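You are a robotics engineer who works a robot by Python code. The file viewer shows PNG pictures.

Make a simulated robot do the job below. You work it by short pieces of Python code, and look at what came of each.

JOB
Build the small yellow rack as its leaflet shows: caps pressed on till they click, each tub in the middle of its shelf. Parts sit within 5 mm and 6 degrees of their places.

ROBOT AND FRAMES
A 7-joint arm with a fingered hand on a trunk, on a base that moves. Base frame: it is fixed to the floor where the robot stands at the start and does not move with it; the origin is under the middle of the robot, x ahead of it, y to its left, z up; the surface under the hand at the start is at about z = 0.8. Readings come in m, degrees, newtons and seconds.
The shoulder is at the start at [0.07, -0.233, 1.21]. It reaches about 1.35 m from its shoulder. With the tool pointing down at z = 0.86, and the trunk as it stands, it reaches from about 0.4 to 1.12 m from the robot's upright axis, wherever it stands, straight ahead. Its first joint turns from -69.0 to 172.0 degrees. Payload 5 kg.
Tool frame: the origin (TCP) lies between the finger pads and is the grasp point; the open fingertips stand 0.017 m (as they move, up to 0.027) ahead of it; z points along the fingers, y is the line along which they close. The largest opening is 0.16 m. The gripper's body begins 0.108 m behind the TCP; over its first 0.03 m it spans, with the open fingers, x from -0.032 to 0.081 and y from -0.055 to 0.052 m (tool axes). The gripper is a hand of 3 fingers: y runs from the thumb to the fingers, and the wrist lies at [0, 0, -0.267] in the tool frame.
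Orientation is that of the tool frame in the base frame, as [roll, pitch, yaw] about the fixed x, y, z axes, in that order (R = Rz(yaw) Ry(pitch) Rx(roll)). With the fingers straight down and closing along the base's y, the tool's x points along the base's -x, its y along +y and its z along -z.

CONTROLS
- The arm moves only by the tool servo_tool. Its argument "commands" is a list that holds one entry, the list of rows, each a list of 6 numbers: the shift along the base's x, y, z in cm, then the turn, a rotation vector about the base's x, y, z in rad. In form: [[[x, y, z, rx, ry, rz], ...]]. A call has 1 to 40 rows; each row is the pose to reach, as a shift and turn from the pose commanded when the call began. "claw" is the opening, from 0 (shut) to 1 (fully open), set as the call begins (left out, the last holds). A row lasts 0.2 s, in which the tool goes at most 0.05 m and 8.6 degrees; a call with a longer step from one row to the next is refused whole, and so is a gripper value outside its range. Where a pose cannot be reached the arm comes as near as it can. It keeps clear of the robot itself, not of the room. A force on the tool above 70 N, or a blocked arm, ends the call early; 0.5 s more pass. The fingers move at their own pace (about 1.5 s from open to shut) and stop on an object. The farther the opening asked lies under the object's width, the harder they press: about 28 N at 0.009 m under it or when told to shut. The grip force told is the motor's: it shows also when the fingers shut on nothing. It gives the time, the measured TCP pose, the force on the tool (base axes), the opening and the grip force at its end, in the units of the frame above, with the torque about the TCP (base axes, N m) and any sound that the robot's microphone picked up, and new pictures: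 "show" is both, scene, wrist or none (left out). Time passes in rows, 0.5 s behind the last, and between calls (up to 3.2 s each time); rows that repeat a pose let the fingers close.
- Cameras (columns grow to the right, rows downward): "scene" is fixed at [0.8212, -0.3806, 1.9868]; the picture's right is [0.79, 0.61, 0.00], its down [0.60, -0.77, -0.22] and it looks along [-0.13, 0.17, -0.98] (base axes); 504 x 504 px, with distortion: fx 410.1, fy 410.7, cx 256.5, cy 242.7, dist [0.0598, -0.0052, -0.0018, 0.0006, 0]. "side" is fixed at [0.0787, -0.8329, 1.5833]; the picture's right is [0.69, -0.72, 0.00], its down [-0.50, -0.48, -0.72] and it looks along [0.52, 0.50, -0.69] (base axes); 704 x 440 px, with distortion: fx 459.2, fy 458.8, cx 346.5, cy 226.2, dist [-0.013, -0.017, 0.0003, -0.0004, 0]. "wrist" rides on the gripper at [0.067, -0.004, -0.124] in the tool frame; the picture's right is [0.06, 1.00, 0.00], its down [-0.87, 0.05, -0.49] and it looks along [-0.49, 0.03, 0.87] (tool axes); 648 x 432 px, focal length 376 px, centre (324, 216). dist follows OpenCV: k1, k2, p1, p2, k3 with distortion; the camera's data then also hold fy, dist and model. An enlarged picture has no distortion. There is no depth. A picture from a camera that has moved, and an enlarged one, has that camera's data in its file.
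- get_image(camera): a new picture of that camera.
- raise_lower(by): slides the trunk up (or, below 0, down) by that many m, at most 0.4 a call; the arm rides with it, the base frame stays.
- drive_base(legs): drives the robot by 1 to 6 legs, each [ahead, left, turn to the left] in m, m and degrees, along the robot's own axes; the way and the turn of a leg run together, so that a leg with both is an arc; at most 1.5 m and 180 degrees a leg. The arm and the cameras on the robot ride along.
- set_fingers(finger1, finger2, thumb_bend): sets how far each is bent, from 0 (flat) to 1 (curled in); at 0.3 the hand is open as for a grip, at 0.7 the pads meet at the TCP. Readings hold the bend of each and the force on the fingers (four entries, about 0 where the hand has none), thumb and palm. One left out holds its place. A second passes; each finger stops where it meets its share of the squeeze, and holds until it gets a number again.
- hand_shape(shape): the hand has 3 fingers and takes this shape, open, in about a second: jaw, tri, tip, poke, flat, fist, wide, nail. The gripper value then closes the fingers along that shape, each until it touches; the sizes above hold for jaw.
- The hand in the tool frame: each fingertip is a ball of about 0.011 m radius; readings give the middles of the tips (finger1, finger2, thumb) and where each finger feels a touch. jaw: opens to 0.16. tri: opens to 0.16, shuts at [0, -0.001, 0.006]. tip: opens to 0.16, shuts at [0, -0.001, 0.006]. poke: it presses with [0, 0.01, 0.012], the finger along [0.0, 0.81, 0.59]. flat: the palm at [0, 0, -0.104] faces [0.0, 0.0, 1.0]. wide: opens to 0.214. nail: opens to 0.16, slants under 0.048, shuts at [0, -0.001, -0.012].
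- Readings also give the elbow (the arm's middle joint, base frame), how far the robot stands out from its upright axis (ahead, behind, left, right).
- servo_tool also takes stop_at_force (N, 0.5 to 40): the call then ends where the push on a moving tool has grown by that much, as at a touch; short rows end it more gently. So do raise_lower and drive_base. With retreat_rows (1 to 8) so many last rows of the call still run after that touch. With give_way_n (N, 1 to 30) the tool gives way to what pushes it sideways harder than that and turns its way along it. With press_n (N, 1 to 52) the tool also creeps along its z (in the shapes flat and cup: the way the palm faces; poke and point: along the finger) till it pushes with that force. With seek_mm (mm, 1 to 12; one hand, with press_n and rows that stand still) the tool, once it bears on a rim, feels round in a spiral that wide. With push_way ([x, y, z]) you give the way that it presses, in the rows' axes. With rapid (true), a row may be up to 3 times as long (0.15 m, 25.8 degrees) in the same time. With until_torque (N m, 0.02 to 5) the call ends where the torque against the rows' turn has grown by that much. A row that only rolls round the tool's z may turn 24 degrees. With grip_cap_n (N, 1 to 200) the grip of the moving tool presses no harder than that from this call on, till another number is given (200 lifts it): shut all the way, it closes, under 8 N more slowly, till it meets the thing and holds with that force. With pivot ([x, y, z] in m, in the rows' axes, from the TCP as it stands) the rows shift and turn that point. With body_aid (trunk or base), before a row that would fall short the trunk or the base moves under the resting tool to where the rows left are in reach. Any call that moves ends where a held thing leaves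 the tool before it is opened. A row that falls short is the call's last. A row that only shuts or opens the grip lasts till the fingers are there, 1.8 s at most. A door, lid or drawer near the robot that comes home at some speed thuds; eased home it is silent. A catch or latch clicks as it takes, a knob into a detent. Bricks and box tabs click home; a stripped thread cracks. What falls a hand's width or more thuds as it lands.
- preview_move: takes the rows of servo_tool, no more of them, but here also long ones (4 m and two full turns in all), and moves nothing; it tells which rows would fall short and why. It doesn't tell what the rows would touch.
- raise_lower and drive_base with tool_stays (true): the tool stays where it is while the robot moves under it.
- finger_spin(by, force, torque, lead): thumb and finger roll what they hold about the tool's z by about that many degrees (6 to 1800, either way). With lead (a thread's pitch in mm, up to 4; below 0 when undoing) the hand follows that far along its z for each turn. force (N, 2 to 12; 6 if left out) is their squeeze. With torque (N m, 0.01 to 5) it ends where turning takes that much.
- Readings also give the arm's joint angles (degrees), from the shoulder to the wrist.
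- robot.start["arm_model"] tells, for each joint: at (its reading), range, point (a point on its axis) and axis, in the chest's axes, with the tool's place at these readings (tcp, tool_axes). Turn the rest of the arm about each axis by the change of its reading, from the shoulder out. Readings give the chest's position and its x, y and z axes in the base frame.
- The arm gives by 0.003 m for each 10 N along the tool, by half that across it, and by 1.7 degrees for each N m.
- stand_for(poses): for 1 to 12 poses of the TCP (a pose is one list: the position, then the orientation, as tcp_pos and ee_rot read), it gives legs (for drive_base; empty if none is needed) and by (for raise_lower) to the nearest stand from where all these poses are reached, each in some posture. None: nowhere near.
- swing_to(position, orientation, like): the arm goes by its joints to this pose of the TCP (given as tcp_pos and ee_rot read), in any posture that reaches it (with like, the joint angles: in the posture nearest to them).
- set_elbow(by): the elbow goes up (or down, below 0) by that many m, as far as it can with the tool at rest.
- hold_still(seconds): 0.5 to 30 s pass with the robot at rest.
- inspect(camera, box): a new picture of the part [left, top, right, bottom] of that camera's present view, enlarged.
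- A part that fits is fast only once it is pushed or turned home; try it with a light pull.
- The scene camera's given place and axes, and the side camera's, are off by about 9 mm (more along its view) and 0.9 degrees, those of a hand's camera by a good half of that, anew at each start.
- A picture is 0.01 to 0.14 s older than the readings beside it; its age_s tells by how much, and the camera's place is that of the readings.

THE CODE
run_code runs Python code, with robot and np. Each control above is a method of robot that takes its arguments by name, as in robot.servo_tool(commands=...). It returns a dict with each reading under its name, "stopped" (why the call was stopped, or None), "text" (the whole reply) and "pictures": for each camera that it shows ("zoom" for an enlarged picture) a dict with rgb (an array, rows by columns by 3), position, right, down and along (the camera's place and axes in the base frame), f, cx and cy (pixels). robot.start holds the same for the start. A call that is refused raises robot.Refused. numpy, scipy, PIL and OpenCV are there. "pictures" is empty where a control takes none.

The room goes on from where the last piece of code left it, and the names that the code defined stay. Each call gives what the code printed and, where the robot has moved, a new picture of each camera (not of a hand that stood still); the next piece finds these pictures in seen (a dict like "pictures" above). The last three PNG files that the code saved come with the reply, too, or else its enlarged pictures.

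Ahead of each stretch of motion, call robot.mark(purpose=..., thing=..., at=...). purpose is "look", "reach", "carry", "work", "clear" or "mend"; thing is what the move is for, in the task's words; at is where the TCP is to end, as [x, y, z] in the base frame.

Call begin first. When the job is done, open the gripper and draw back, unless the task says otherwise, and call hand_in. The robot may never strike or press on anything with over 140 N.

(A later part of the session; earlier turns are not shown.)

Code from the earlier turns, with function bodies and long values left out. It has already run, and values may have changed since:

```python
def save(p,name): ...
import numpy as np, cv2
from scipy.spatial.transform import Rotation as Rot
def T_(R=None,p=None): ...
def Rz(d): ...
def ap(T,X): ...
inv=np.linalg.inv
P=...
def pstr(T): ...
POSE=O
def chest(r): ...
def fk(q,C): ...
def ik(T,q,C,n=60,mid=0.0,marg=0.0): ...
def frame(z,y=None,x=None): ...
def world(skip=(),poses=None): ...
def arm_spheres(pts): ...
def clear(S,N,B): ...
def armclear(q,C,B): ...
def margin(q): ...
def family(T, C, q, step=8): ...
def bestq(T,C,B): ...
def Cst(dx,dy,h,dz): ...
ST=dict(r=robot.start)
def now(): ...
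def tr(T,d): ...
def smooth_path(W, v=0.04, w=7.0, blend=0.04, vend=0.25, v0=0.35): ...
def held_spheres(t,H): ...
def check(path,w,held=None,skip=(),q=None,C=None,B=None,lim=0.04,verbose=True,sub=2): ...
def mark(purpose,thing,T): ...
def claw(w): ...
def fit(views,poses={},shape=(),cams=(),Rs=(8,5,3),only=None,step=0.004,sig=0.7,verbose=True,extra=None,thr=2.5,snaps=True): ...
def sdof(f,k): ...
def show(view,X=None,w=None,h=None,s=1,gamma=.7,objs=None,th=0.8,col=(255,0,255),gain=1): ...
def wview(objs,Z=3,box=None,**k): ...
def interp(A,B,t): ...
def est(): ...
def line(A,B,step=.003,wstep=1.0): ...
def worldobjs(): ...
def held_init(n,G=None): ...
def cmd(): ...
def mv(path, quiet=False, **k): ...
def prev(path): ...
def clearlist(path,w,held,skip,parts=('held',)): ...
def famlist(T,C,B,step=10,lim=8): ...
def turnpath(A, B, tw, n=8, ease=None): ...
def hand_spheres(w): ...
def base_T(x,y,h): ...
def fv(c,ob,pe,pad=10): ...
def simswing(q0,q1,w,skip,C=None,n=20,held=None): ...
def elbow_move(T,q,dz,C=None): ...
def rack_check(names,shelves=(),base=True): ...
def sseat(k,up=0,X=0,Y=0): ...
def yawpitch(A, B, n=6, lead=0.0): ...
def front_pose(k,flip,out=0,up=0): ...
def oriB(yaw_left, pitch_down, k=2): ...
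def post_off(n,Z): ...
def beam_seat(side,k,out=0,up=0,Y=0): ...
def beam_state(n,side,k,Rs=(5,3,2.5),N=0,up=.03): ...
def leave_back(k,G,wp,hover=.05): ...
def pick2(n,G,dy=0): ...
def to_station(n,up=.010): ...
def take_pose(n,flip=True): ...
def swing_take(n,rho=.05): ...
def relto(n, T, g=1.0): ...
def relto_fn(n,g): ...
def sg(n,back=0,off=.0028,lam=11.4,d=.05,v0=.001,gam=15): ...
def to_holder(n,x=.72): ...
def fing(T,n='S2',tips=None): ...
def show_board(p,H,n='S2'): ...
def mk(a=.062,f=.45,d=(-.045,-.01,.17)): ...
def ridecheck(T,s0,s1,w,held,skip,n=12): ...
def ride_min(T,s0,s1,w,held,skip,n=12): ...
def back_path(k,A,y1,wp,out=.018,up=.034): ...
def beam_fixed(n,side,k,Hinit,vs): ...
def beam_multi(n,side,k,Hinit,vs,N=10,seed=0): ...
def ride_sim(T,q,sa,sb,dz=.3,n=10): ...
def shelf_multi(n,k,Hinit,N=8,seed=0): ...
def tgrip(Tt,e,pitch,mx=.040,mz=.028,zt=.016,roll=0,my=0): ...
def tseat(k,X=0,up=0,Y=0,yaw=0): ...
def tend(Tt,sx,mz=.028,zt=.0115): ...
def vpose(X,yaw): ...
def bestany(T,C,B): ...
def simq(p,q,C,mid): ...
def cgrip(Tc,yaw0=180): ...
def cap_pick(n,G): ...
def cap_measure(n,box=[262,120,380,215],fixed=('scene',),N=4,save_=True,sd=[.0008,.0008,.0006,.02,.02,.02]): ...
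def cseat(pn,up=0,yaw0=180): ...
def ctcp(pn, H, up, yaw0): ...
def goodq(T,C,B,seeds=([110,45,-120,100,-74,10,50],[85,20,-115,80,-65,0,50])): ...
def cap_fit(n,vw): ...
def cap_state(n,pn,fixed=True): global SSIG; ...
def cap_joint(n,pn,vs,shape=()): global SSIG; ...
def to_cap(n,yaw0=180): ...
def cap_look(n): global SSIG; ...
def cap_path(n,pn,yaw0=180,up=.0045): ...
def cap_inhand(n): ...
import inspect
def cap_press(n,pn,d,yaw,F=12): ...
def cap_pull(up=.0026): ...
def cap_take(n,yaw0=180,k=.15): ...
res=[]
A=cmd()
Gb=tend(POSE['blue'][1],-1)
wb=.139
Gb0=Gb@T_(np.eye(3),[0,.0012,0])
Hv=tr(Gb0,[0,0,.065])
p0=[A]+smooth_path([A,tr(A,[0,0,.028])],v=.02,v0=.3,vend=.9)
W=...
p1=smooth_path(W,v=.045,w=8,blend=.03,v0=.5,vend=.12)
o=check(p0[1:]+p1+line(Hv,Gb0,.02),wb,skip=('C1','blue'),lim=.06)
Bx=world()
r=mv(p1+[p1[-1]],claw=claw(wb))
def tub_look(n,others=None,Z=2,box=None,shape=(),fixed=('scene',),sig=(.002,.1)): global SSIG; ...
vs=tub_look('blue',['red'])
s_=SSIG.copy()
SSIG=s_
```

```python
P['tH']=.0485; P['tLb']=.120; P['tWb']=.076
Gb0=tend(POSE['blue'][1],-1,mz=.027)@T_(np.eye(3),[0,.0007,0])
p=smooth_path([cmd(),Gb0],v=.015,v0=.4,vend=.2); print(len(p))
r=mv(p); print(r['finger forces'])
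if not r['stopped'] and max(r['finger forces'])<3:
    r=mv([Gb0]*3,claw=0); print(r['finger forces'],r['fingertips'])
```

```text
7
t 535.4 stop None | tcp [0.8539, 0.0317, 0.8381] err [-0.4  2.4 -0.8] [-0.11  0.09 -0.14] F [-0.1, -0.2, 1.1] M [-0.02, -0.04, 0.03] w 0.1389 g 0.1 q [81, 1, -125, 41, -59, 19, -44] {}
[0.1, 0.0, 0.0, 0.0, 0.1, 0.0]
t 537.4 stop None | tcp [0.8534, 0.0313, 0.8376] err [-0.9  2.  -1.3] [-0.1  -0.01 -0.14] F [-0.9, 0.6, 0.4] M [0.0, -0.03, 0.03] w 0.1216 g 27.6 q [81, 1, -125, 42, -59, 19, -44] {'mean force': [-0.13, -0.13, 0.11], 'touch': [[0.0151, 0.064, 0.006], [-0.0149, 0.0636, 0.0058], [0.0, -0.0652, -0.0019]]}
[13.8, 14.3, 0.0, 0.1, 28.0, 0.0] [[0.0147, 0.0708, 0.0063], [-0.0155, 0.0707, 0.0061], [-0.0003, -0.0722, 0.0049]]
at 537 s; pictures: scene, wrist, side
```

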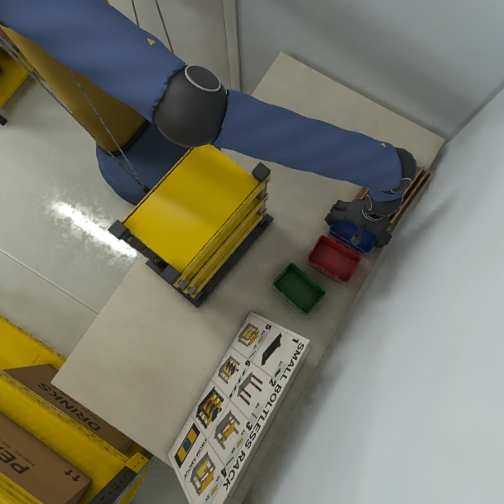

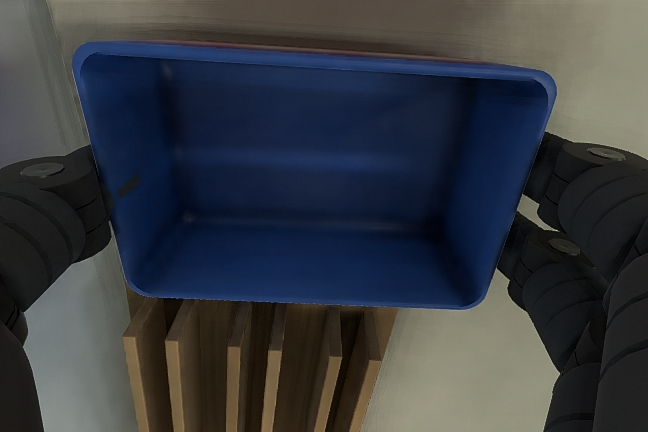

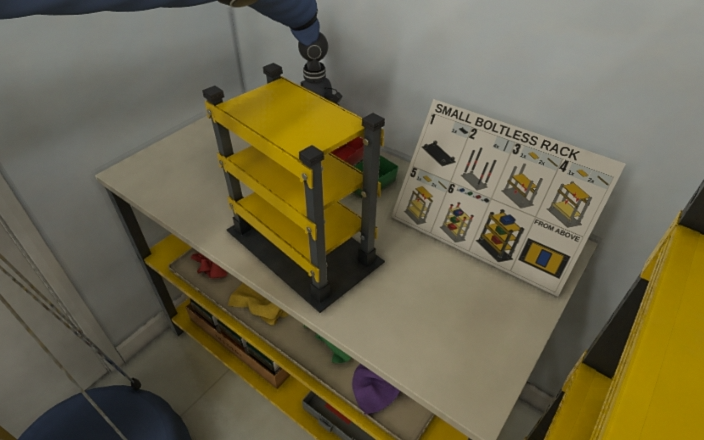

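```python
def tub_inhand(n,dof='full',Z=2,box=None,shape=(),Rs=(14,9,5,3),init=True,sv=True):
    nm='h'+n
    if init: held_init(n,est())
    vw=wview([nm],Z=Z,box=box); vw['balls']=[(c,r_-.006) for c,r_ in vw['balls']]
    f=fit([vw],{nm:dof},shape=shape,only=[nm],Rs=Rs,step=.002,snaps=False)
    print('in hand',pstr(POSE[nm][1]),sdof(f,nm),{k:round(float(P[k]),4) for k in shape})
    if sv: save(show(vw,w=1200),'l1.png')
    return vw
vw=tub_inhand('blue',dof=[0,1,2,5])
H=POSE['hblue'][1]; print(pstr(est()@H))
A=cmd(); T1=tseat(3,up=.006)@inv(H); print(pstr(T1))
W=[A,tr(A,[-.004,0,.07]),T_(interp(A,T1,.3)[:3,:3],[.80,-.01,1.12]),T_(interp(A,T1,.7)[:3,:3],[.72,-.10,1.275]),T_(T1[:3,:3],[T1[0,3]+.03,T1[1,3]+.025,1.262]),tr(T1,[0,0,.025])]
p=smooth_path(W,v=.04,w=7,blend=.04,v0=.2,vend=.25); p=p+smooth_path([p[-1],T1],v=.008,v0=.9,vend=.3); print(len(p))
o=check(p,.125,held=('tub',H),skip=('blue',),lim=.05); print(np.round(o[::3]).astype(int)); prev(p)
clearlist(p,.125,('tub',H),('blue',))
```

```text
fit  wr:155/0.65
in hand [ 0.0021 -0.0006  0.0382] [-179.9     0.    -90.11] [0.08 0.13 0.16 0.12] {}
[0.8546 0.0284 0.7999] [-0.03  0.03  5.64]
[ 0.5421 -0.242   1.1966] [180.    -0.1  -91.67]
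26
rows 26 ikbad [] margin 6 q7 -46.0 -17.0 qend [ 117.   50. -120.  121.  -74.   11.  -17.] {'finger': '17mm back@0', 'tip': '19mm back@0', 'held': '6mm S3@25', 'fore': '79mm C4@0', 'wrist': '52mm back@0', 'palm': '48mm back@0', 'flange': '62mm back@0'}
[[  81    1 -124   41  -60   18  -46]
 [  88    8 -117   55  -67   13  -43]
 [  96   14 -113   68  -72   13  -37]
 [ 104   20 -112   79  -76   16  -32]
 [ 113   27 -113   90  -78   20  -27]
 [ 118   37 -116  106  -76   19  -21]
 [ 121   47 -119  118  -76   16  -18]
 [ 119   49 -120  121  -75   12  -17]
 [ 118   50 -120  121  -74   11  -17]]
preview: every row is in reach
0:held/table 12  1:held/red 17  2:held/red 34  3:held/back 55  4:held/back 64  5:held/back 74  6:held/back 83  7:held/back 92  8:held/P4s2 101  9:held/C4 83  10:held/C4 68  11:held/C4 58  12:held/C4 61  13:held/C4 64  14:held/C4 59  15:held/C4 56  16:held/C4 61  17:held/B3 71  18:held/B3 57  19:held/S3 41  20:held/S3 31  21:held/S3 24  22:held/S3 18  23:held/S3 13  24:held/S3 9  25:held/S3 6
at 537 s; pictures: scene, wrist, side, l1.png
```

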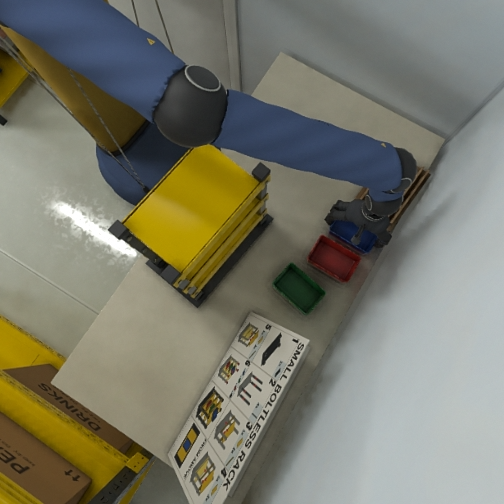

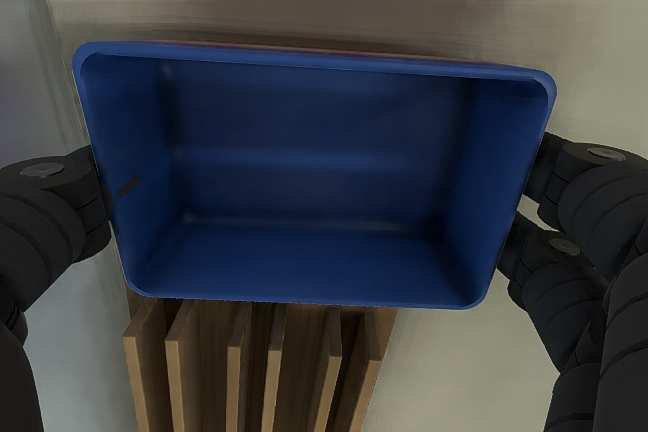

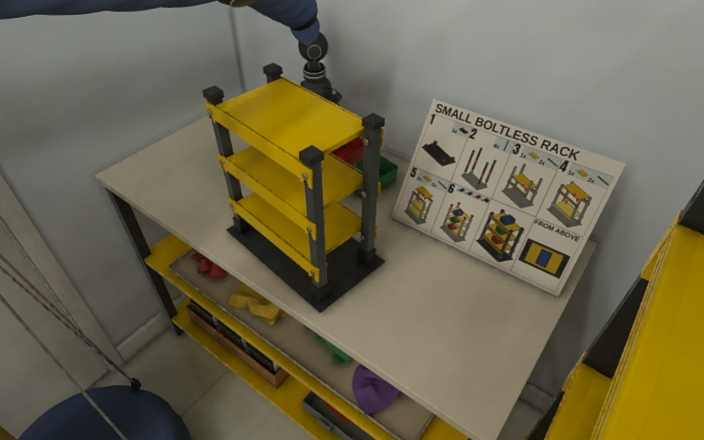

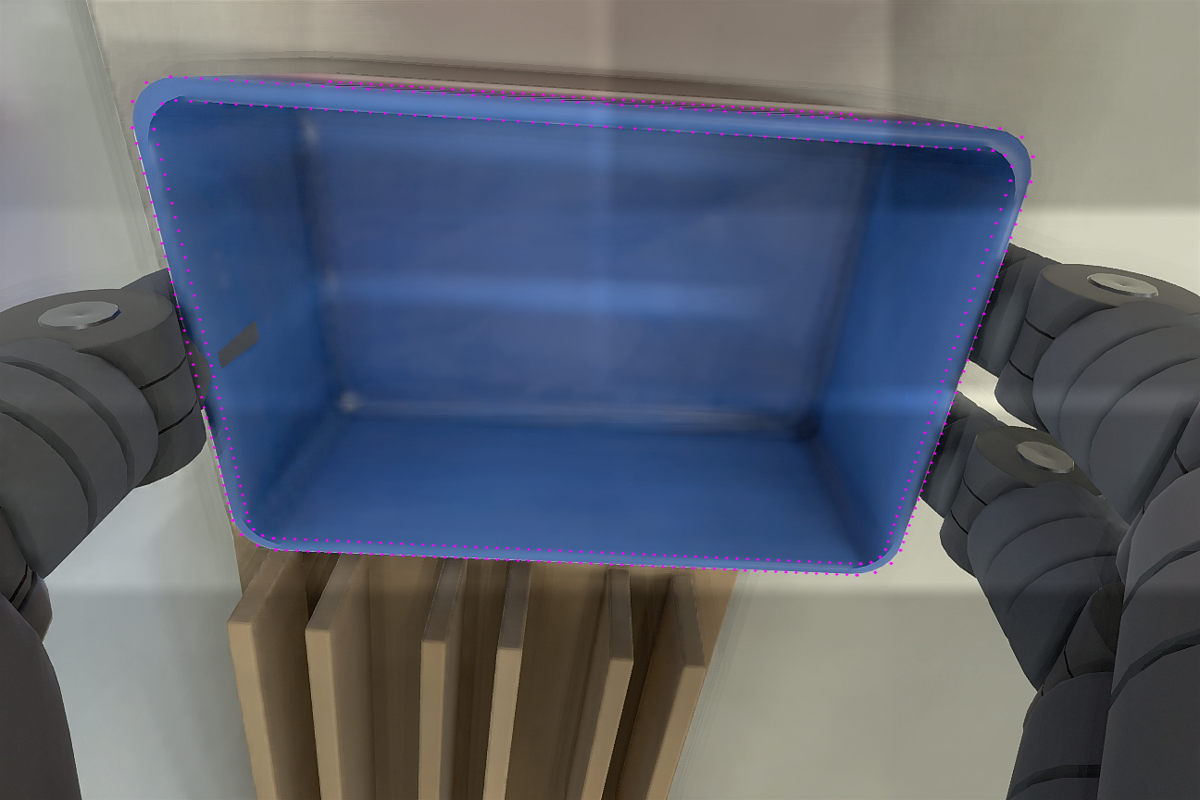

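```python
mark('carry','blue tub',tseat(3)@inv(H))
r=mv(p+[p[-1]]); print(r['finger forces'])
def tub_state(n,k,near,dof='full',fixed=('scene','side'),Z=2,Rs=(10,6,4,3),X=0):
    nm='h'+n; ob=[a for a in worldobjs() if a!=n]+[nm]
    vw=wview(ob,Z=Z); vw['balls']=[(c,r_-.005) for c,r_ in vw['balls']]
    Tc=est()@POSE[nm][1]; pe=np.array([ap(Tc,[x,y,z]) for x in(-.075,.075) for y in(-.055,.055) for z in(0,.05)])
    vs=[vw]+[fv(c,ob,pe,8) for c in fixed]
    fit([vw],{nm:dof},only=[nm],Rs=(10,6,4,3),step=.002,snaps=False)
    global SSIG
    s=SSIG.copy(); SSIG=np.r_[[.003]*3,[np.radians(.2)]*3]
    f=fit(vs,{nm:dof},only=[nm]+list(near),Rs=Rs,step=.002); SSIG=s
    Tc=est()@POSE[nm][1]; rel=inv(tseat(k))@Tc
    print('in hand',pstr(POSE[nm][1]),'\nvs seat',pstr(rel),'est-cmd',((est()[:3,3]-cmd()[:3,3])*1000).round(1))
    save(show(vw,w=1200),'l1.png')
    for i,v in enumerate(vs[1:]): save(show(v,w=800),'l%d.png'%(i+2))
    return vs,rel
vs,rel=tub_state('blue',3,['S3','B3','B4','P2','P4','C1','C4'])
```

```text
t 543.6 stop None | tcp [0.5405, -0.2408, 1.1956] err [-1.6  1.2 -1. ] [0.21 0.29 0.07] F [-0.1, -0.5, -1.4] M [0.0, 0.02, 0.0] w 0.1212 g 28.5 q [119, 48, -122, 122, -72, 11, -16] {'touch': [[0.0149, 0.0628, 0.0061], [-0.015, 0.064, 0.0063], [-0.0003, -0.0649, -0.0013]]}
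[13.5, 13.8, 0.0, 0.0, 27.2, 0.0]
fit  wr:146/0.27
fit  wr:444/0.45 sc:256/0.79 si:317/0.74
in hand [ 0.0038 -0.0014  0.0365] [178.63   0.38 -90.  ] 
vs seat [ 0.0006 -0.001   0.0063] [-1.31 -0.2  -0.05] est-cmd [-0.2  0.6 -1.3]
at 544 s; pictures: scene, wrist, side, l1.png, l2.png, l3.png
```

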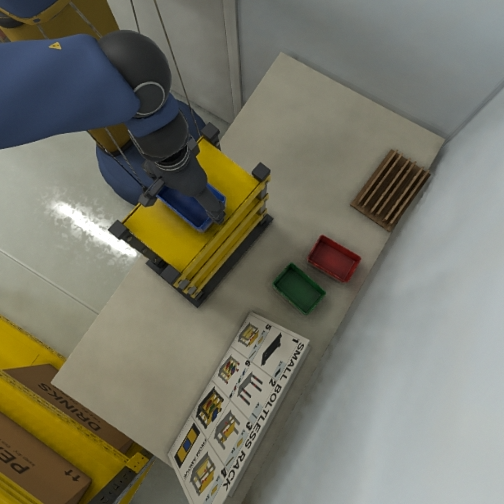

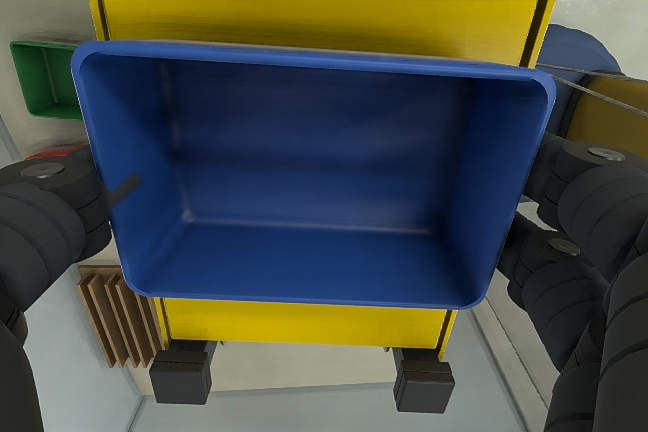

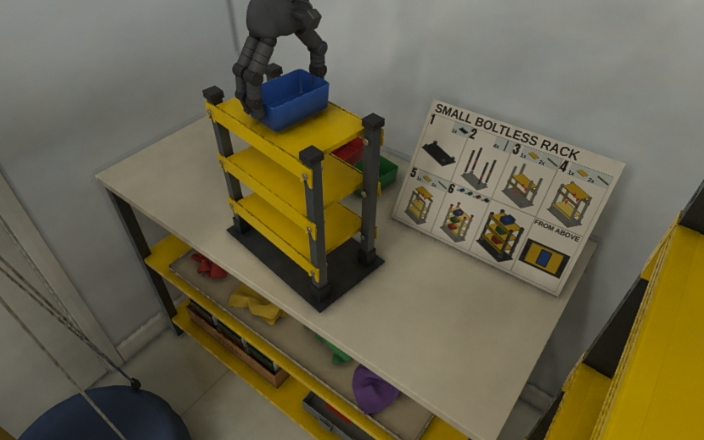

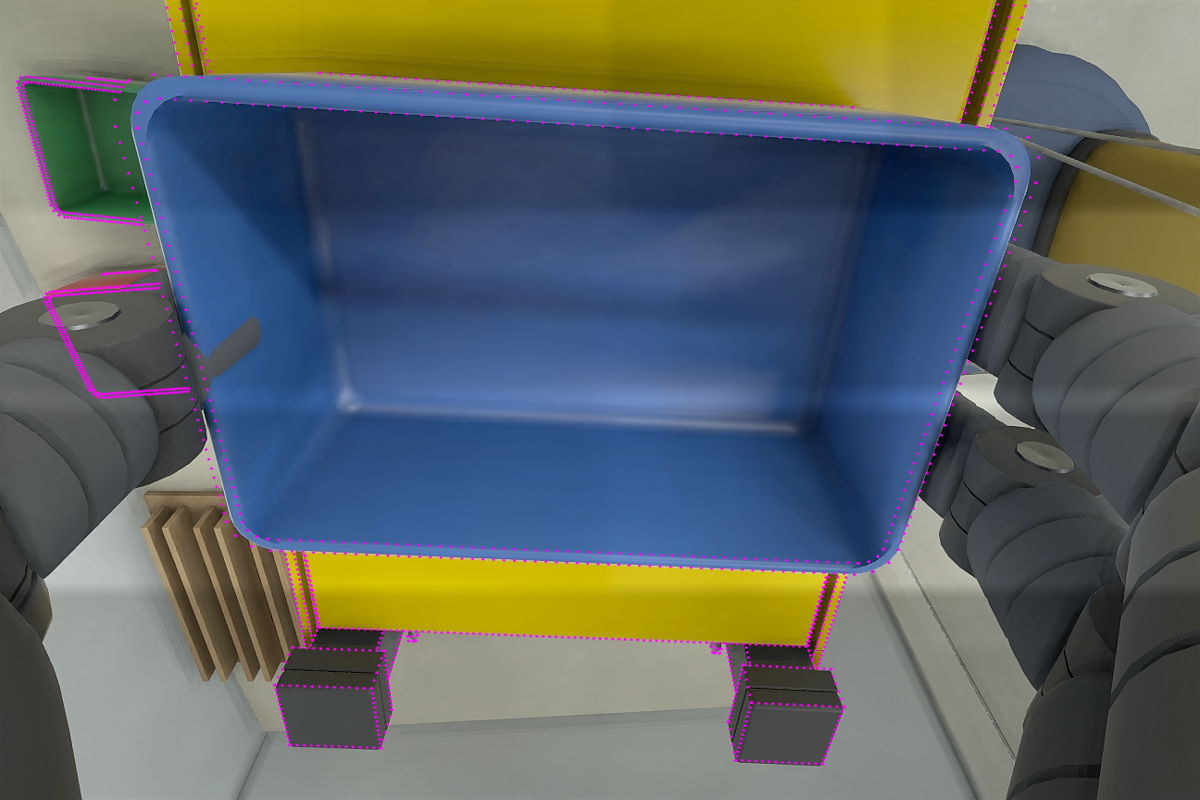

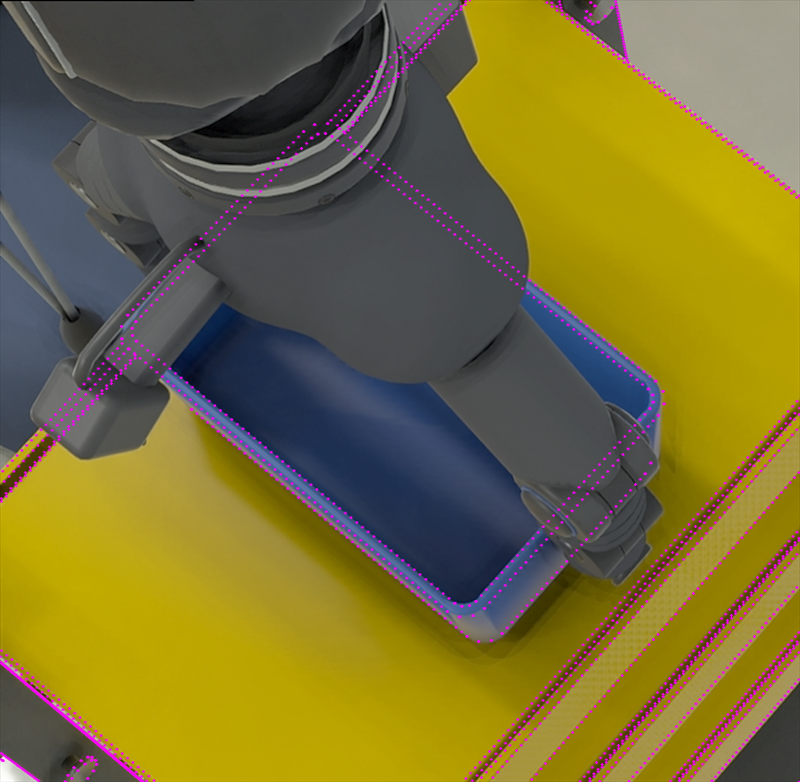

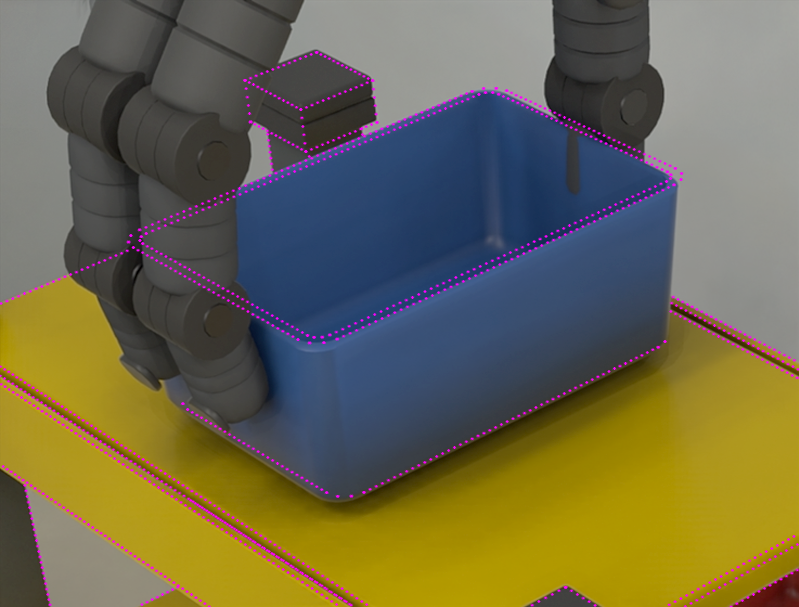

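```python
def tub_multi(vs,nm,near,H0,sd=(.0012,.0012,.001,.006,.006,.006),N=8,shape=(),dof='full',Rs=(6,4,3),seed=0):
    rg=np.random.default_rng(seed); out=[]; P0=dict(P)
    for i in range(N):
        P.update(P0); d=rg.normal(size=6)*np.array(sd)*(i>0)
        POSE[nm][1]=H0@T_(Rot.from_rotvec(d[3:]).as_matrix(),d[:3])
        f=fit(vs,{nm:dof},shape=shape,only=[nm],Rs=Rs,step=.002,snaps=False,verbose=False); e=np.concatenate(f['r'])
        out.append((int((np.abs(e)<.8).sum()),POSE[nm][1].copy(),dict(P)))
    out.sort(key=lambda a:-a[0]); print([o[0] for o in out]); POSE[nm][1]=out[0][1]; P.update(out[0][2])
    global SSIG
    s=SSIG.copy(); SSIG=np.r_[[.002]*3,[np.radians(.2)]*3]
    f=fit(vs,{nm:dof},shape=shape,only=[nm]+list(near),Rs=(3,2.5),step=.002); SSIG=s
    print(pstr(POSE[nm][1]),sdof(f,nm),{k:round(float(P[k]),4) for k in shape})
P.update(tLb=.126,tWb=.081,tH=.049)
near3=['S3','B3','B4','P2','P4','C1','C4']
tub_multi(vs,'hblue',near3,H,shape=('tL','tW','tH','tLb','tWb','tw'))
rel=inv(tseat(3))@est()@POSE['hblue'][1]; print('vs seat',pstr(rel),'vs S3',pstr(inv(POSE['S3'][1])@est()@POSE['hblue'][1]))
save(show(vs[0],w=1200),'l1.png'); save(show(vs[1],w=800),'l2.png'); save(show(vs[2],w=1000),'l3.png')
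```

```text
[284, 282, 280, 268, 259, 252, 246, 237]
fit  wr:472/0.42 sc:249/0.68 si:334/0.66
[ 0.0021 -0.0008  0.0366] [-179.94    0.38  -89.96] [0.15 0.11 0.26 0.16 0.19 0.11] {'tL': 0.1294, 'tW': 0.0844, 'tH': 0.0474, 'tLb': 0.1263, 'tWb': 0.0792, 'tw': 0.0026}
vs seat [-0.0002  0.0007  0.0062] [ 0.16 -0.23 -0.12] vs S3 [-0.0002  0.0015  0.016 ] [ 0.16 -0.23 -0.12]
at 544 s; pictures: l1.png, l2.png, l3.png
```

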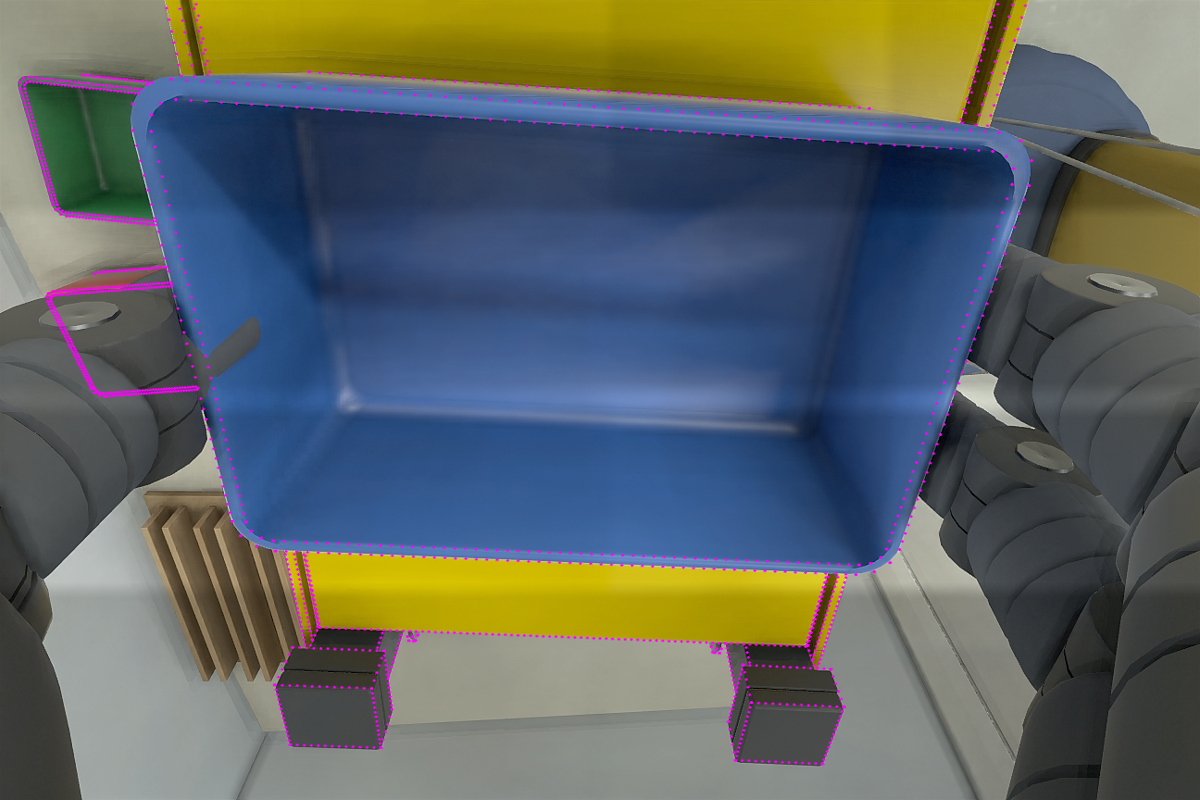

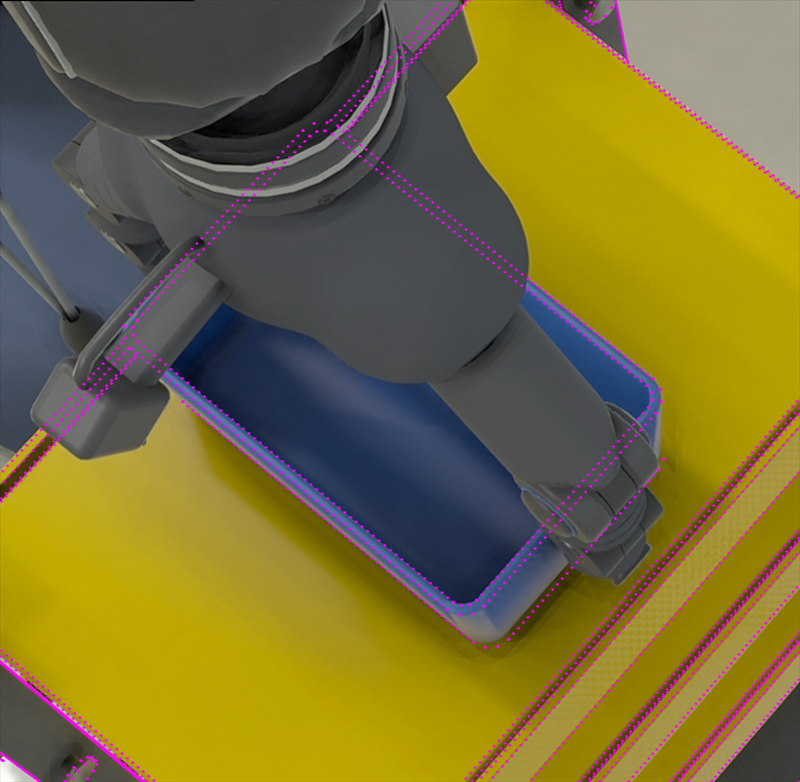

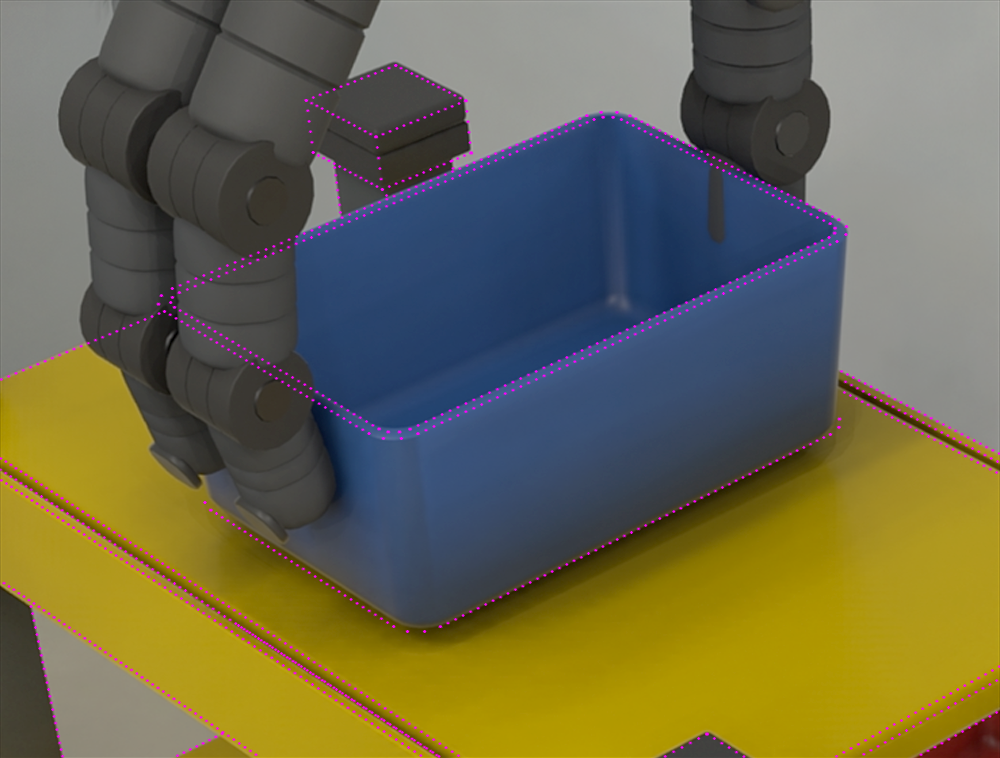

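```python
A=cmd(); B=tr(A,[.0002,-.0010,0]); z=now()[2,3]
r=mv([tr(B,[0,0,-d]) for d in(.002,.0035,.005,.0062,.0074,.0086)],stop_at_force=3); print(round((z-now()[2,3])*1000,1),r['finger forces'])
```

```text
t 544.9 stop stopped in row 4: the force on the tool changed by as much as was asked; the commanded pose now lies on the row's line, as far along as the tool got | tcp [0.5416, -0.2415, 1.1914] err [-0.7  1.5 -0. ] [0.21 0.29 0.07] F [-0.3, 0.8, 1.7] M [-0.02, 0.04, 0.0] w 0.1211 g 27.8 q [119, 49, -122, 121, -72, 11, -16] {'touch': [[0.0144, 0.0629, 0.0064], [-0.0151, 0.063, 0.0058], [-0.0002, -0.0651, 0.0]]}
4.2 [13.8, 14.1, 0.0, 0.0, 27.6, 0.0]
at 545 s; pictures: scene, wrist, side
```

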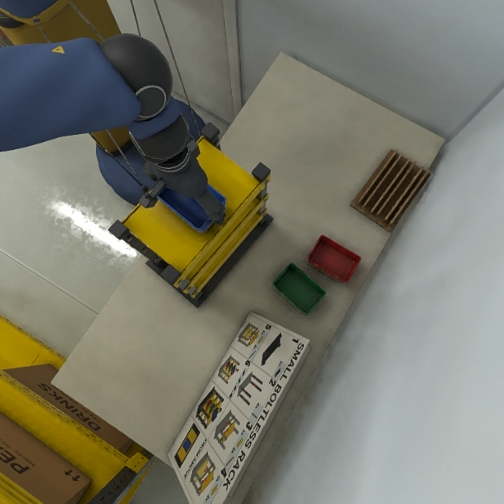

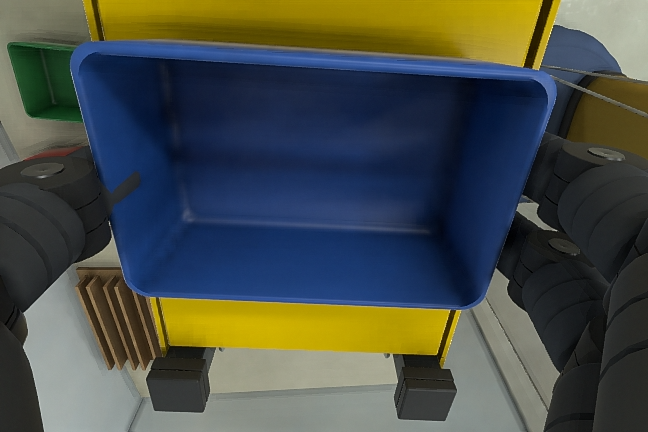

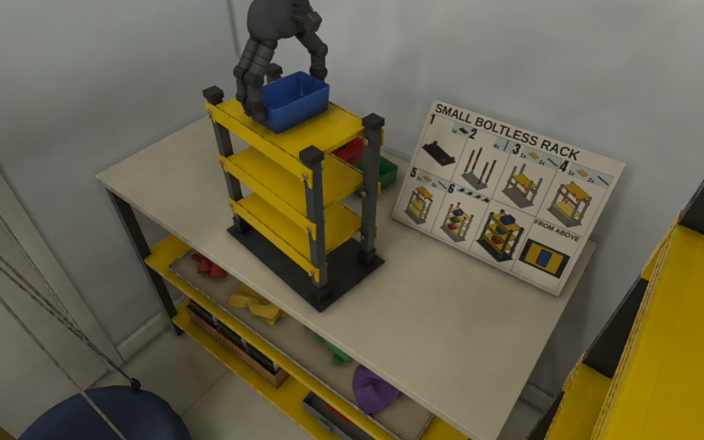

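```python
P.update(tL=.130,tW=.085,tH=.0492,tLb=.124,tWb=.079,tw=.003)
Hblue=POSE['hblue'][1].copy()
POSE['blue'][1]=tseat(3)
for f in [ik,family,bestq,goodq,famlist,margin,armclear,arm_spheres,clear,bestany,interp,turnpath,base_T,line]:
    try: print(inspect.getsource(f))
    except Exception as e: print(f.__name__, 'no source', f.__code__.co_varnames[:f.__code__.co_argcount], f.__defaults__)
for n in('red','green'): print(n,pstr(inv(POSE['base'][1])@POSE[n][1]))
print(ST['r']['robot x, y, heading'],ST['r']['trunk travel left (down, up)'],ST['r']['stands out'],ST['r']['elbow'])
print(pstr(chest(ST['r'])),pstr(Cst(*ST['r']['robot x, y, heading'],.3)))
```

```text
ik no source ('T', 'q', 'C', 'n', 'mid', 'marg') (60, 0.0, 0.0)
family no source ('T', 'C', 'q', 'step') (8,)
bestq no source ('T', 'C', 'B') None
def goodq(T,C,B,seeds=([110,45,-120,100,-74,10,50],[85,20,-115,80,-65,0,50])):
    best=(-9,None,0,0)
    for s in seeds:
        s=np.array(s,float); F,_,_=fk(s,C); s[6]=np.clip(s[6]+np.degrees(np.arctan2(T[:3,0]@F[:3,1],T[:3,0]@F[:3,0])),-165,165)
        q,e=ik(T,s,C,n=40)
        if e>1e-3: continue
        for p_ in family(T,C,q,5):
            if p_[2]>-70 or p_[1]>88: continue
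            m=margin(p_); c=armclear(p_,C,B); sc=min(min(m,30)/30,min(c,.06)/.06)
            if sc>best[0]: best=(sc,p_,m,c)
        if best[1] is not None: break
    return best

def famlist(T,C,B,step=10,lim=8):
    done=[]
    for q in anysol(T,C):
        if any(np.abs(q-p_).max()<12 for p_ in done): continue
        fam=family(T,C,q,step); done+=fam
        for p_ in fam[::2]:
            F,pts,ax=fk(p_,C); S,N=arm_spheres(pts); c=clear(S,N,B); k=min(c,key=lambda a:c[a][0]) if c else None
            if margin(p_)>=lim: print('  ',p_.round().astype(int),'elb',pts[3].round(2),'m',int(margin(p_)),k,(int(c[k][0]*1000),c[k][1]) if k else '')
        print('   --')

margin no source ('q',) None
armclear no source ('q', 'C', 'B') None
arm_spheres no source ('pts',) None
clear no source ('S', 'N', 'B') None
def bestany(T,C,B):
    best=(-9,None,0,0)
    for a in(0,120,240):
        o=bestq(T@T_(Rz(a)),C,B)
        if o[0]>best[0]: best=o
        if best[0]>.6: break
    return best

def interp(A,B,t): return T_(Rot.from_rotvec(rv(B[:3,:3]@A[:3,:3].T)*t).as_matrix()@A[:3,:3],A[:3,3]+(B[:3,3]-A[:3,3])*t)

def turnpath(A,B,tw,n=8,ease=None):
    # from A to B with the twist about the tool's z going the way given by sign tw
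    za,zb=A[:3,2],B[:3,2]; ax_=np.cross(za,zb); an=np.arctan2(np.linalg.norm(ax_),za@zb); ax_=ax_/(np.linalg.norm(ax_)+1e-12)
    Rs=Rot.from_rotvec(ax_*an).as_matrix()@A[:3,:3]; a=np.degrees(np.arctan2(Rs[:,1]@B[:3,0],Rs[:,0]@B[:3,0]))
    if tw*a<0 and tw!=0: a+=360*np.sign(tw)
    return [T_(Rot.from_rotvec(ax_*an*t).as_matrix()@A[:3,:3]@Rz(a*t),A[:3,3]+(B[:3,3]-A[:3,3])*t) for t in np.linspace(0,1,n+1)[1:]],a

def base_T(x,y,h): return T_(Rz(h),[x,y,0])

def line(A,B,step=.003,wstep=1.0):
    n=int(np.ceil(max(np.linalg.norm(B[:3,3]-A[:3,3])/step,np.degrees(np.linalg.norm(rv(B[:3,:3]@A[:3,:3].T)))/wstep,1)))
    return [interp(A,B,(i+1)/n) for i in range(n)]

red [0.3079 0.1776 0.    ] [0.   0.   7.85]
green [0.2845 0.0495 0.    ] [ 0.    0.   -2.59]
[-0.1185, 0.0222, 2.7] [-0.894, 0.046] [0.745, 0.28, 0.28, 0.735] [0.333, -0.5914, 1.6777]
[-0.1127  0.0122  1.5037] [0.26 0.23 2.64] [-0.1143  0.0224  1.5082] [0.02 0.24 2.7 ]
at 545 s; pictures: none, as the robot has not moved
```

```python
TB=lambda:POSE['base'][1]
def rpose(X,Y,Z,yaw): return TB()@T_(Rz(yaw),[X,Y,Z])
def inr(T): return inv(TB())@T
WR=np.array([0,0,-.267])
def ease(t): return t*t*(3-2*t)
def flip_way(Tt,Gl,k,Xpre=.168,up=.014,n=12,bulge=.03):
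    # Gl: tool pose in the tub's frame. Gives tool way points: lift, swing round the wrist, before the shelf
    t0=inr(Tt); y0=np.degrees(np.arctan2(t0[1,0],t0[0,0])); Z1=.1121+.12*(k-1)+up
    wl=ap(Gl,WR); out=[Tt@Gl,tr(Tt@Gl,[0,0,.045])]
    w0=ap(t0,wl)+[0,0,.085]; w1=ap(T_(Rz(180),[Xpre,0,Z1]),wl)
    for t in np.linspace(0,1,n+1):
        ps=y0+(180-y0)*t; w=w0.copy()
        w[0]+=(w1[0]-w0[0])*ease(min(1,t/.8)); w[1]+=(w1[1]-w0[1])*ease(t); w[2]+=(w1[2]-w0[2])*ease(min(1,t/.7))+bulge*np.sin(np.pi*t)
        R=Rz(ps)[:3,:3]; out.append(TB()@T_(R,w-R@wl)@Gl)
    return out
def pushpose(k,X,pitch=45,roll=0,mz=.024,Y=0,yaw=0,zt=.007,cam=+1):
    T=tgrip(tseat(k,X=X,Y=Y,yaw=yaw),+1,pitch,mx=.076,mz=mz,zt=zt,roll=0)
    c=ap(T,[0,-.0005,zt]); T=T@T_(Rz(roll+(0 if cam>0 else 180))); T[:3,3]+=c-ap(T,[0,-.0005,zt]); return T
def simseq(segs,q,C,mid=0.0,verbose=True,lim=.035):
    best={}; mm=(99,); Q=[]
    for name,path,w,held,skip in segs:
        B=world(skip); HS,HN=hand_spheres(w)
        if held: Hs=held_spheres(*held); HS=np.r_[HS,Hs]; HN=HN+['held']*len(Hs)
        b={}; m=(99,0); eb=0
        for i,T in enumerate(path):
            q,e=ik(T,q,C,n=15,mid=mid); Q.append(q); eb=max(eb,e)
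            if margin(q)<m[0]: m=(margin(q),q.round().astype(int).tolist())
            S,N=arm_spheres(fk(q,C)[1]); S=np.r_[S,np.c_[ap(T,HS[:,:3]),HS[:,3]]]
            for k_,(d,o) in clear(S,N+HN,B).items():
                if k_ not in b or d<b[k_][0]: b[k_]=(d,o,i)
        if verbose: print('%-8s n%2d e%.4f m%3d'%(name,len(path),eb,m[0]),m[1],'end',q.round().astype(int).tolist(),'elb',fk(q,C)[1][3].round(2),{k_:'%d %s@%d'%(d*1000,o,i) for k_,(d,o,i) in b.items() if d<lim+(.03 if k_ in('fore','upper','elbow') else 0)})
    return q,np.array(Q)
Gl=lambda pitch,mx=.040:inv(np.eye(4))@tgrip(np.eye(4),-1,pitch,mx=mx)
def tub_segs(n,k,pitch,Xset,mx=.040):
    Tt=POSE[n][1]; G_=Gl(pitch,mx); H=inv(G_); W=flip_way(Tt,G_,k)
    S_=rpose(Xset,0,.1121+.12*(k-1),180)@G_
    a=smooth_path(W+[tr(S_,[0,0,.006])],v=.04,w=8,blend=.02)
    P0=pushpose(k,Xset+.012); P1=pushpose(k,0)
    return [('down',line(tr(Tt@G_,[0,0,.06]),Tt@G_,.02),.099,None,(n,)),('flip',a,.083,('tub',H),(n,)),('set',[S_],.099,None,(n,)),
            ('turn',line(S_,P0,.01,5),.099,None,(n,)),('push',line(P0,P1,.015),.035,None,(n,)),('back',line(P1,P1@T_(np.eye(3),[0,0,-.07]),.02),.035,None,(n,))]
for st in [(.02,0,45),(.03,0,30),(.0,0,60)]:
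    C=Cst(*st,.3); print('stance',st)
    segs=tub_segs('red',1,70,.058); o=goodq(segs[0][1][0],C,world(('red',))); print(o)
    if o[1] is None: continue
    simseq(segs,o[1],C)
```

```text
stance (0.02, 0, 45)
(np.float64(0.7566574698388584), array([ 34.9308,  85.4572, -71.8396, 118.18  , -47.6368, -37.6517,  59.8844]), np.float64(25.819974918018502), np.float64(0.0453994481903315))
down     n 4 e0.0001 m 25 [35, 85, -72, 118, -48, -38, 60] end [33, 83, -74, 115, -42, -39, 56] elb [ 0.67 -0.46  1.43] {'finger': '3 green@3', 'tip': '1 green@3', 'cam': '31 P4s1@0', 'fore': '58 C4@3', 'wrist': '29 P4s2@0'}
flip     n28 e0.0000 m 15 [30, 97, -63, 105, -68, 14, -124] end [28, 102, -69, 119, -58, 9, -117] elb [ 0.61 -0.53  1.59] {'finger': '3 B6@27', 'tip': '12 B6@27', 'cam': '31 P4s1@1', 'held': '6 B2@27', 'wrist': '29 P4s2@1'}
set      n 1 e0.0000 m 25 [28, 101, -70, 119, -58, 9, -117] end [28, 101, -70, 119, -58, 9, -117] elb [ 0.61 -0.53  1.58] {'tip': '18 B6@0', 'finger': '5 B6@0'}
turn     n 5 e0.0000 m  0 [66, 85, -104, 91, -84, 32, -137] end [66, 85, -104, 91, -84, 32, -137] elb [ 0.68 -0.46  1.47] {'tip': '24 B6@0', 'wrist': '16 back@4', 'finger': '18 B6@0', 'fore': '46 back@4'}
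push     n 5 e0.0000 m  1 [66, 86, -104, 93, -83, 31, -135] end [65, 90, -105, 102, -78, 29, -129] elb [ 0.65 -0.49  1.48] {'finger': '11 B6@4', 'tip': '3 B2@4', 'fore': '59 back@0', 'wrist': '30 back@0'}
back     n 4 e0.0039 m  0 [35, 90, -69, 99, -84, 31, -132] end [-35, 93, 0, 98, -83, 34, -133] elb [ 0.66 -0.48  1.51] {'tip': '13 B6@1', 'finger': '12 B6@0'}
stance (0.03, 0, 30)
(np.float64(0.7813753591576553), array([ 54.0311,  67.6968, -82.223 , 113.791 , -60.1255, -39.9088,  59.4334]), np.float64(23.87453191060043), np.float64(0.046882521549459315))
down     n 4 e0.0000 m 23 [54, 68, -82, 114, -60, -40, 59] end [51, 66, -84, 110, -54, -41, 55] elb [ 0.63 -0.5   1.35] {'finger': '3 green@3', 'tip': '1 green@3', 'cam': '31 P4s1@0', 'fore': '43 blue@3', 'wrist': '29 P4s2@0'}
flip     n28 e0.0000 m  0 [67, 77, -87, 101, -83, 8, -125] end [64, 82, -88, 116, -78, 4, -117] elb [ 0.57 -0.59  1.46] {'finger': '3 B6@27', 'tip': '12 B6@27', 'cam': '31 P4s1@1', 'held': '6 B2@27', 'fore': '51 blue@0', 'wrist': '29 P4s2@1'}
set      n 1 e0.0000 m  6 [63, 82, -89, 115, -78, 4, -117] end [63, 82, -89, 115, -78, 4, -117] elb [ 0.57 -0.59  1.46] {'tip': '18 B6@0', 'finger': '5 B6@0'}
turn     n 5 e0.0001 m  0 [72, 74, -100, 99, -84, 20, -127] end [84, 66, -120, 88, -84, 34, -135] elb [ 0.68 -0.47  1.46] {'tip': '24 B6@0', 'wrist': '20 back@4', 'finger': '18 B6@0', 'fore': '50 back@4'}
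push     n 5 e0.0000 m  0 [84, 67, -120, 90, -83, 33, -133] end [83, 71, -119, 99, -80, 30, -127] elb [ 0.65 -0.51  1.46] {'finger': '11 B6@4', 'tip': '3 B2@4', 'fore': '62 back@0', 'wrist': '33 back@0'}
back     n 4 e0.0000 m  0 [89, 70, -123, 96, -84, 33, -130] end [93, 69, -127, 95, -84, 35, -131] elb [ 0.66 -0.49  1.5 ] {'tip': '13 B6@1', 'finger': '12 B6@0'}
stance (0.0, 0, 60)
(-9, None, 0, 0)
at 545 s; pictures: none, as the robot has not moved
```

```python
def pushpose(k,X,pitch=60,w=.035,mz=.026,Y=0,yaw=0,cam=+1,tips=None):
    # thumb and the upper finger lead equally; their ball centres stand 11 mm behind the tub's end wall
    th=np.array([0,-(w/2+.0115),.009]); fg=np.array([-.015*cam,w/2+.0105,.0105])
    if tips is not None: th,fg=tips
    c,s=np.cos(np.radians(pitch)),np.sin(np.radians(pitch)); R0=frame([-c,0,-s],x=np.array([s,0,-c])*cam)
    a=np.linspace(-40,40,801); dx=[abs((R0@Rz(b)[:3,:3]@(fg-th))[0]) for b in a]; R=R0@Rz(a[int(np.argmin(dx))])[:3,:3]
    return tseat(k,X=X,Y=Y,yaw=yaw)@T_(R,np.array([.0645+.011,0,mz])-R@(th+fg)/2)
def Gl(pitch,mx=.042,mz=.024): return tgrip(np.eye(4),-1,pitch,mx=mx,mz=mz)
for pitch in(50,55,60,65):
    for mz in(.022,.026,.03):
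        T=pushpose(1,0,pitch,mz=mz); HS,HN=hand_spheres(.035); c=clear(np.c_[ap(T,HS[:,:3]),HS[:,3]],HN,world(('red',)))
        print(pitch,mz,{k:(round(d*1000,1),o) for k,(d,o) in c.items() if d<.04})
for pitch,k in((70,1),(76,2)):
    for X in(.058,.062,.066):
        T=rpose(X,0,.1121+.12*(k-1)+.005,180)@Gl(pitch); HS,HN=hand_spheres(.085); c=clear(np.c_[ap(T,HS[:,:3]),HS[:,3]],HN,world(('red','green')))
        print('set',pitch,X,{k:(round(d*1000,1),o) for k,(d,o) in c.items() if d<.04})
for n,ps in(('red',(62,66,70)),('green',(70,73,76))):
    for pitch in ps:
        T=POSE[n][1]@Gl(pitch); HS,HN=hand_spheres(.095); c=clear(np.c_[ap(T,HS[:,:3]),HS[:,3]],HN,world((n,'red')))
        print('pick',n,pitch,{k:(round(d*1000,1),o) for k,(d,o) in c.items() if d<.04})
```

```text
50 0.022 {'finger': (np.float64(15.6), 'B6'), 'tip': (np.float64(7.3), 'B2')}
50 0.026 {'finger': (np.float64(13.2), 'B6'), 'tip': (np.float64(9.0), 'B2')}
50 0.03 {'tip': (np.float64(11.3), 'B2'), 'finger': (np.float64(11.1), 'B6')}
55 0.022 {'finger': (np.float64(10.3), 'B6'), 'tip': (np.float64(9.3), 'B2')}
55 0.026 {'finger': (np.float64(8.2), 'B6'), 'tip': (np.float64(11.3), 'B2')}
55 0.03 {'tip': (np.float64(13.7), 'B2'), 'finger': (np.float64(6.2), 'B6')}
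60 0.022 {'finger': (np.float64(4.6), 'B6'), 'tip': (np.float64(11.3), 'B2'), 'palm': (np.float64(35.4), 'B6')}
60 0.026 {'tip': (np.float64(13.5), 'B2'), 'finger': (np.float64(3.4), 'B6'), 'palm': (np.float64(37.0), 'B6')}
60 0.03 {'tip': (np.float64(16.1), 'B2'), 'finger': (np.float64(1.3), 'B6'), 'palm': (np.float64(38.8), 'B6')}
65 0.022 {'finger': (np.float64(-1.1), 'B6'), 'tip': (np.float64(13.3), 'B2'), 'palm': (np.float64(28.1), 'B6'), 'flange': (np.float64(35.7), 'B3l')}
65 0.026 {'tip': (np.float64(15.7), 'B2'), 'finger': (np.float64(-1.6), 'B6'), 'palm': (np.float64(30.3), 'B6'), 'flange': (np.float64(35.3), 'B3l')}
65 0.03 {'tip': (np.float64(18.5), 'B2'), 'finger': (np.float64(-3.6), 'B6'), 'palm': (np.float64(32.4), 'B3l'), 'flange': (np.float64(35.1), 'B3l')}
set 70 0.058 {'tip': (np.float64(18.1), 'B6'), 'finger': (np.float64(6.8), 'B6'), 'palm': (np.float64(39.8), 'B3l'), 'flange': (np.float64(39.5), 'B3l')}
set 70 0.062 {'tip': (np.float64(19.7), 'B6'), 'finger': (np.float64(10.8), 'B6')}
set 70 0.066 {'tip': (np.float64(21.8), 'B6'), 'finger': (np.float64(14.7), 'B6')}
set 76 0.058 {'tip': (np.float64(17.6), 'B3'), 'finger': (np.float64(-0.7), 'B3l'), 'palm': (np.float64(37.8), 'blue')}
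set 76 0.062 {'tip': (np.float64(18.6), 'B3l'), 'finger': (np.float64(3.2), 'B3l')}
set 76 0.066 {'tip': (np.float64(20.2), 'B3l'), 'finger': (np.float64(7.2), 'B3l')}
pick red 62 {'finger': (np.float64(-0.7), 'green'), 'tip': (np.float64(0.1), 'green'), 'cam': (np.float64(20.1), 'P4'), 'flange': (np.float64(20.9), 'P4s1'), 'wrist': (np.float64(-1.8), 'P4')}
pick red 66 {'finger': (np.float64(0.3), 'green'), 'tip': (np.float64(0.6), 'green'), 'cam': (np.float64(28.0), 'P4'), 'flange': (np.float64(36.9), 'P4'), 'wrist': (np.float64(15.9), 'P4')}
pick red 70 {'finger': (np.float64(1.3), 'green'), 'tip': (np.float64(1.1), 'green'), 'cam': (np.float64(36.6), 'P4'), 'wrist': (np.float64(32.8), 'B3h1')}
pick green 70 {'finger': (np.float64(39.0), 'table'), 'tip': (np.float64(15.9), 'table'), 'cam': (np.float64(18.6), 'B6'), 'flange': (np.float64(33.5), 'B6'), 'wrist': (np.float64(12.8), 'B3l')}
pick green 73 {'tip': (np.float64(16.8), 'table'), 'cam': (np.float64(24.3), 'B6'), 'wrist': (np.float64(23.5), 'B3l')}
pick green 76 {'tip': (np.float64(17.7), 'table'), 'cam': (np.float64(32.2), 'B6'), 'wrist': (np.float64(35.9), 'B3l')}
at 545 s; pictures: none, as the robot has not moved
```

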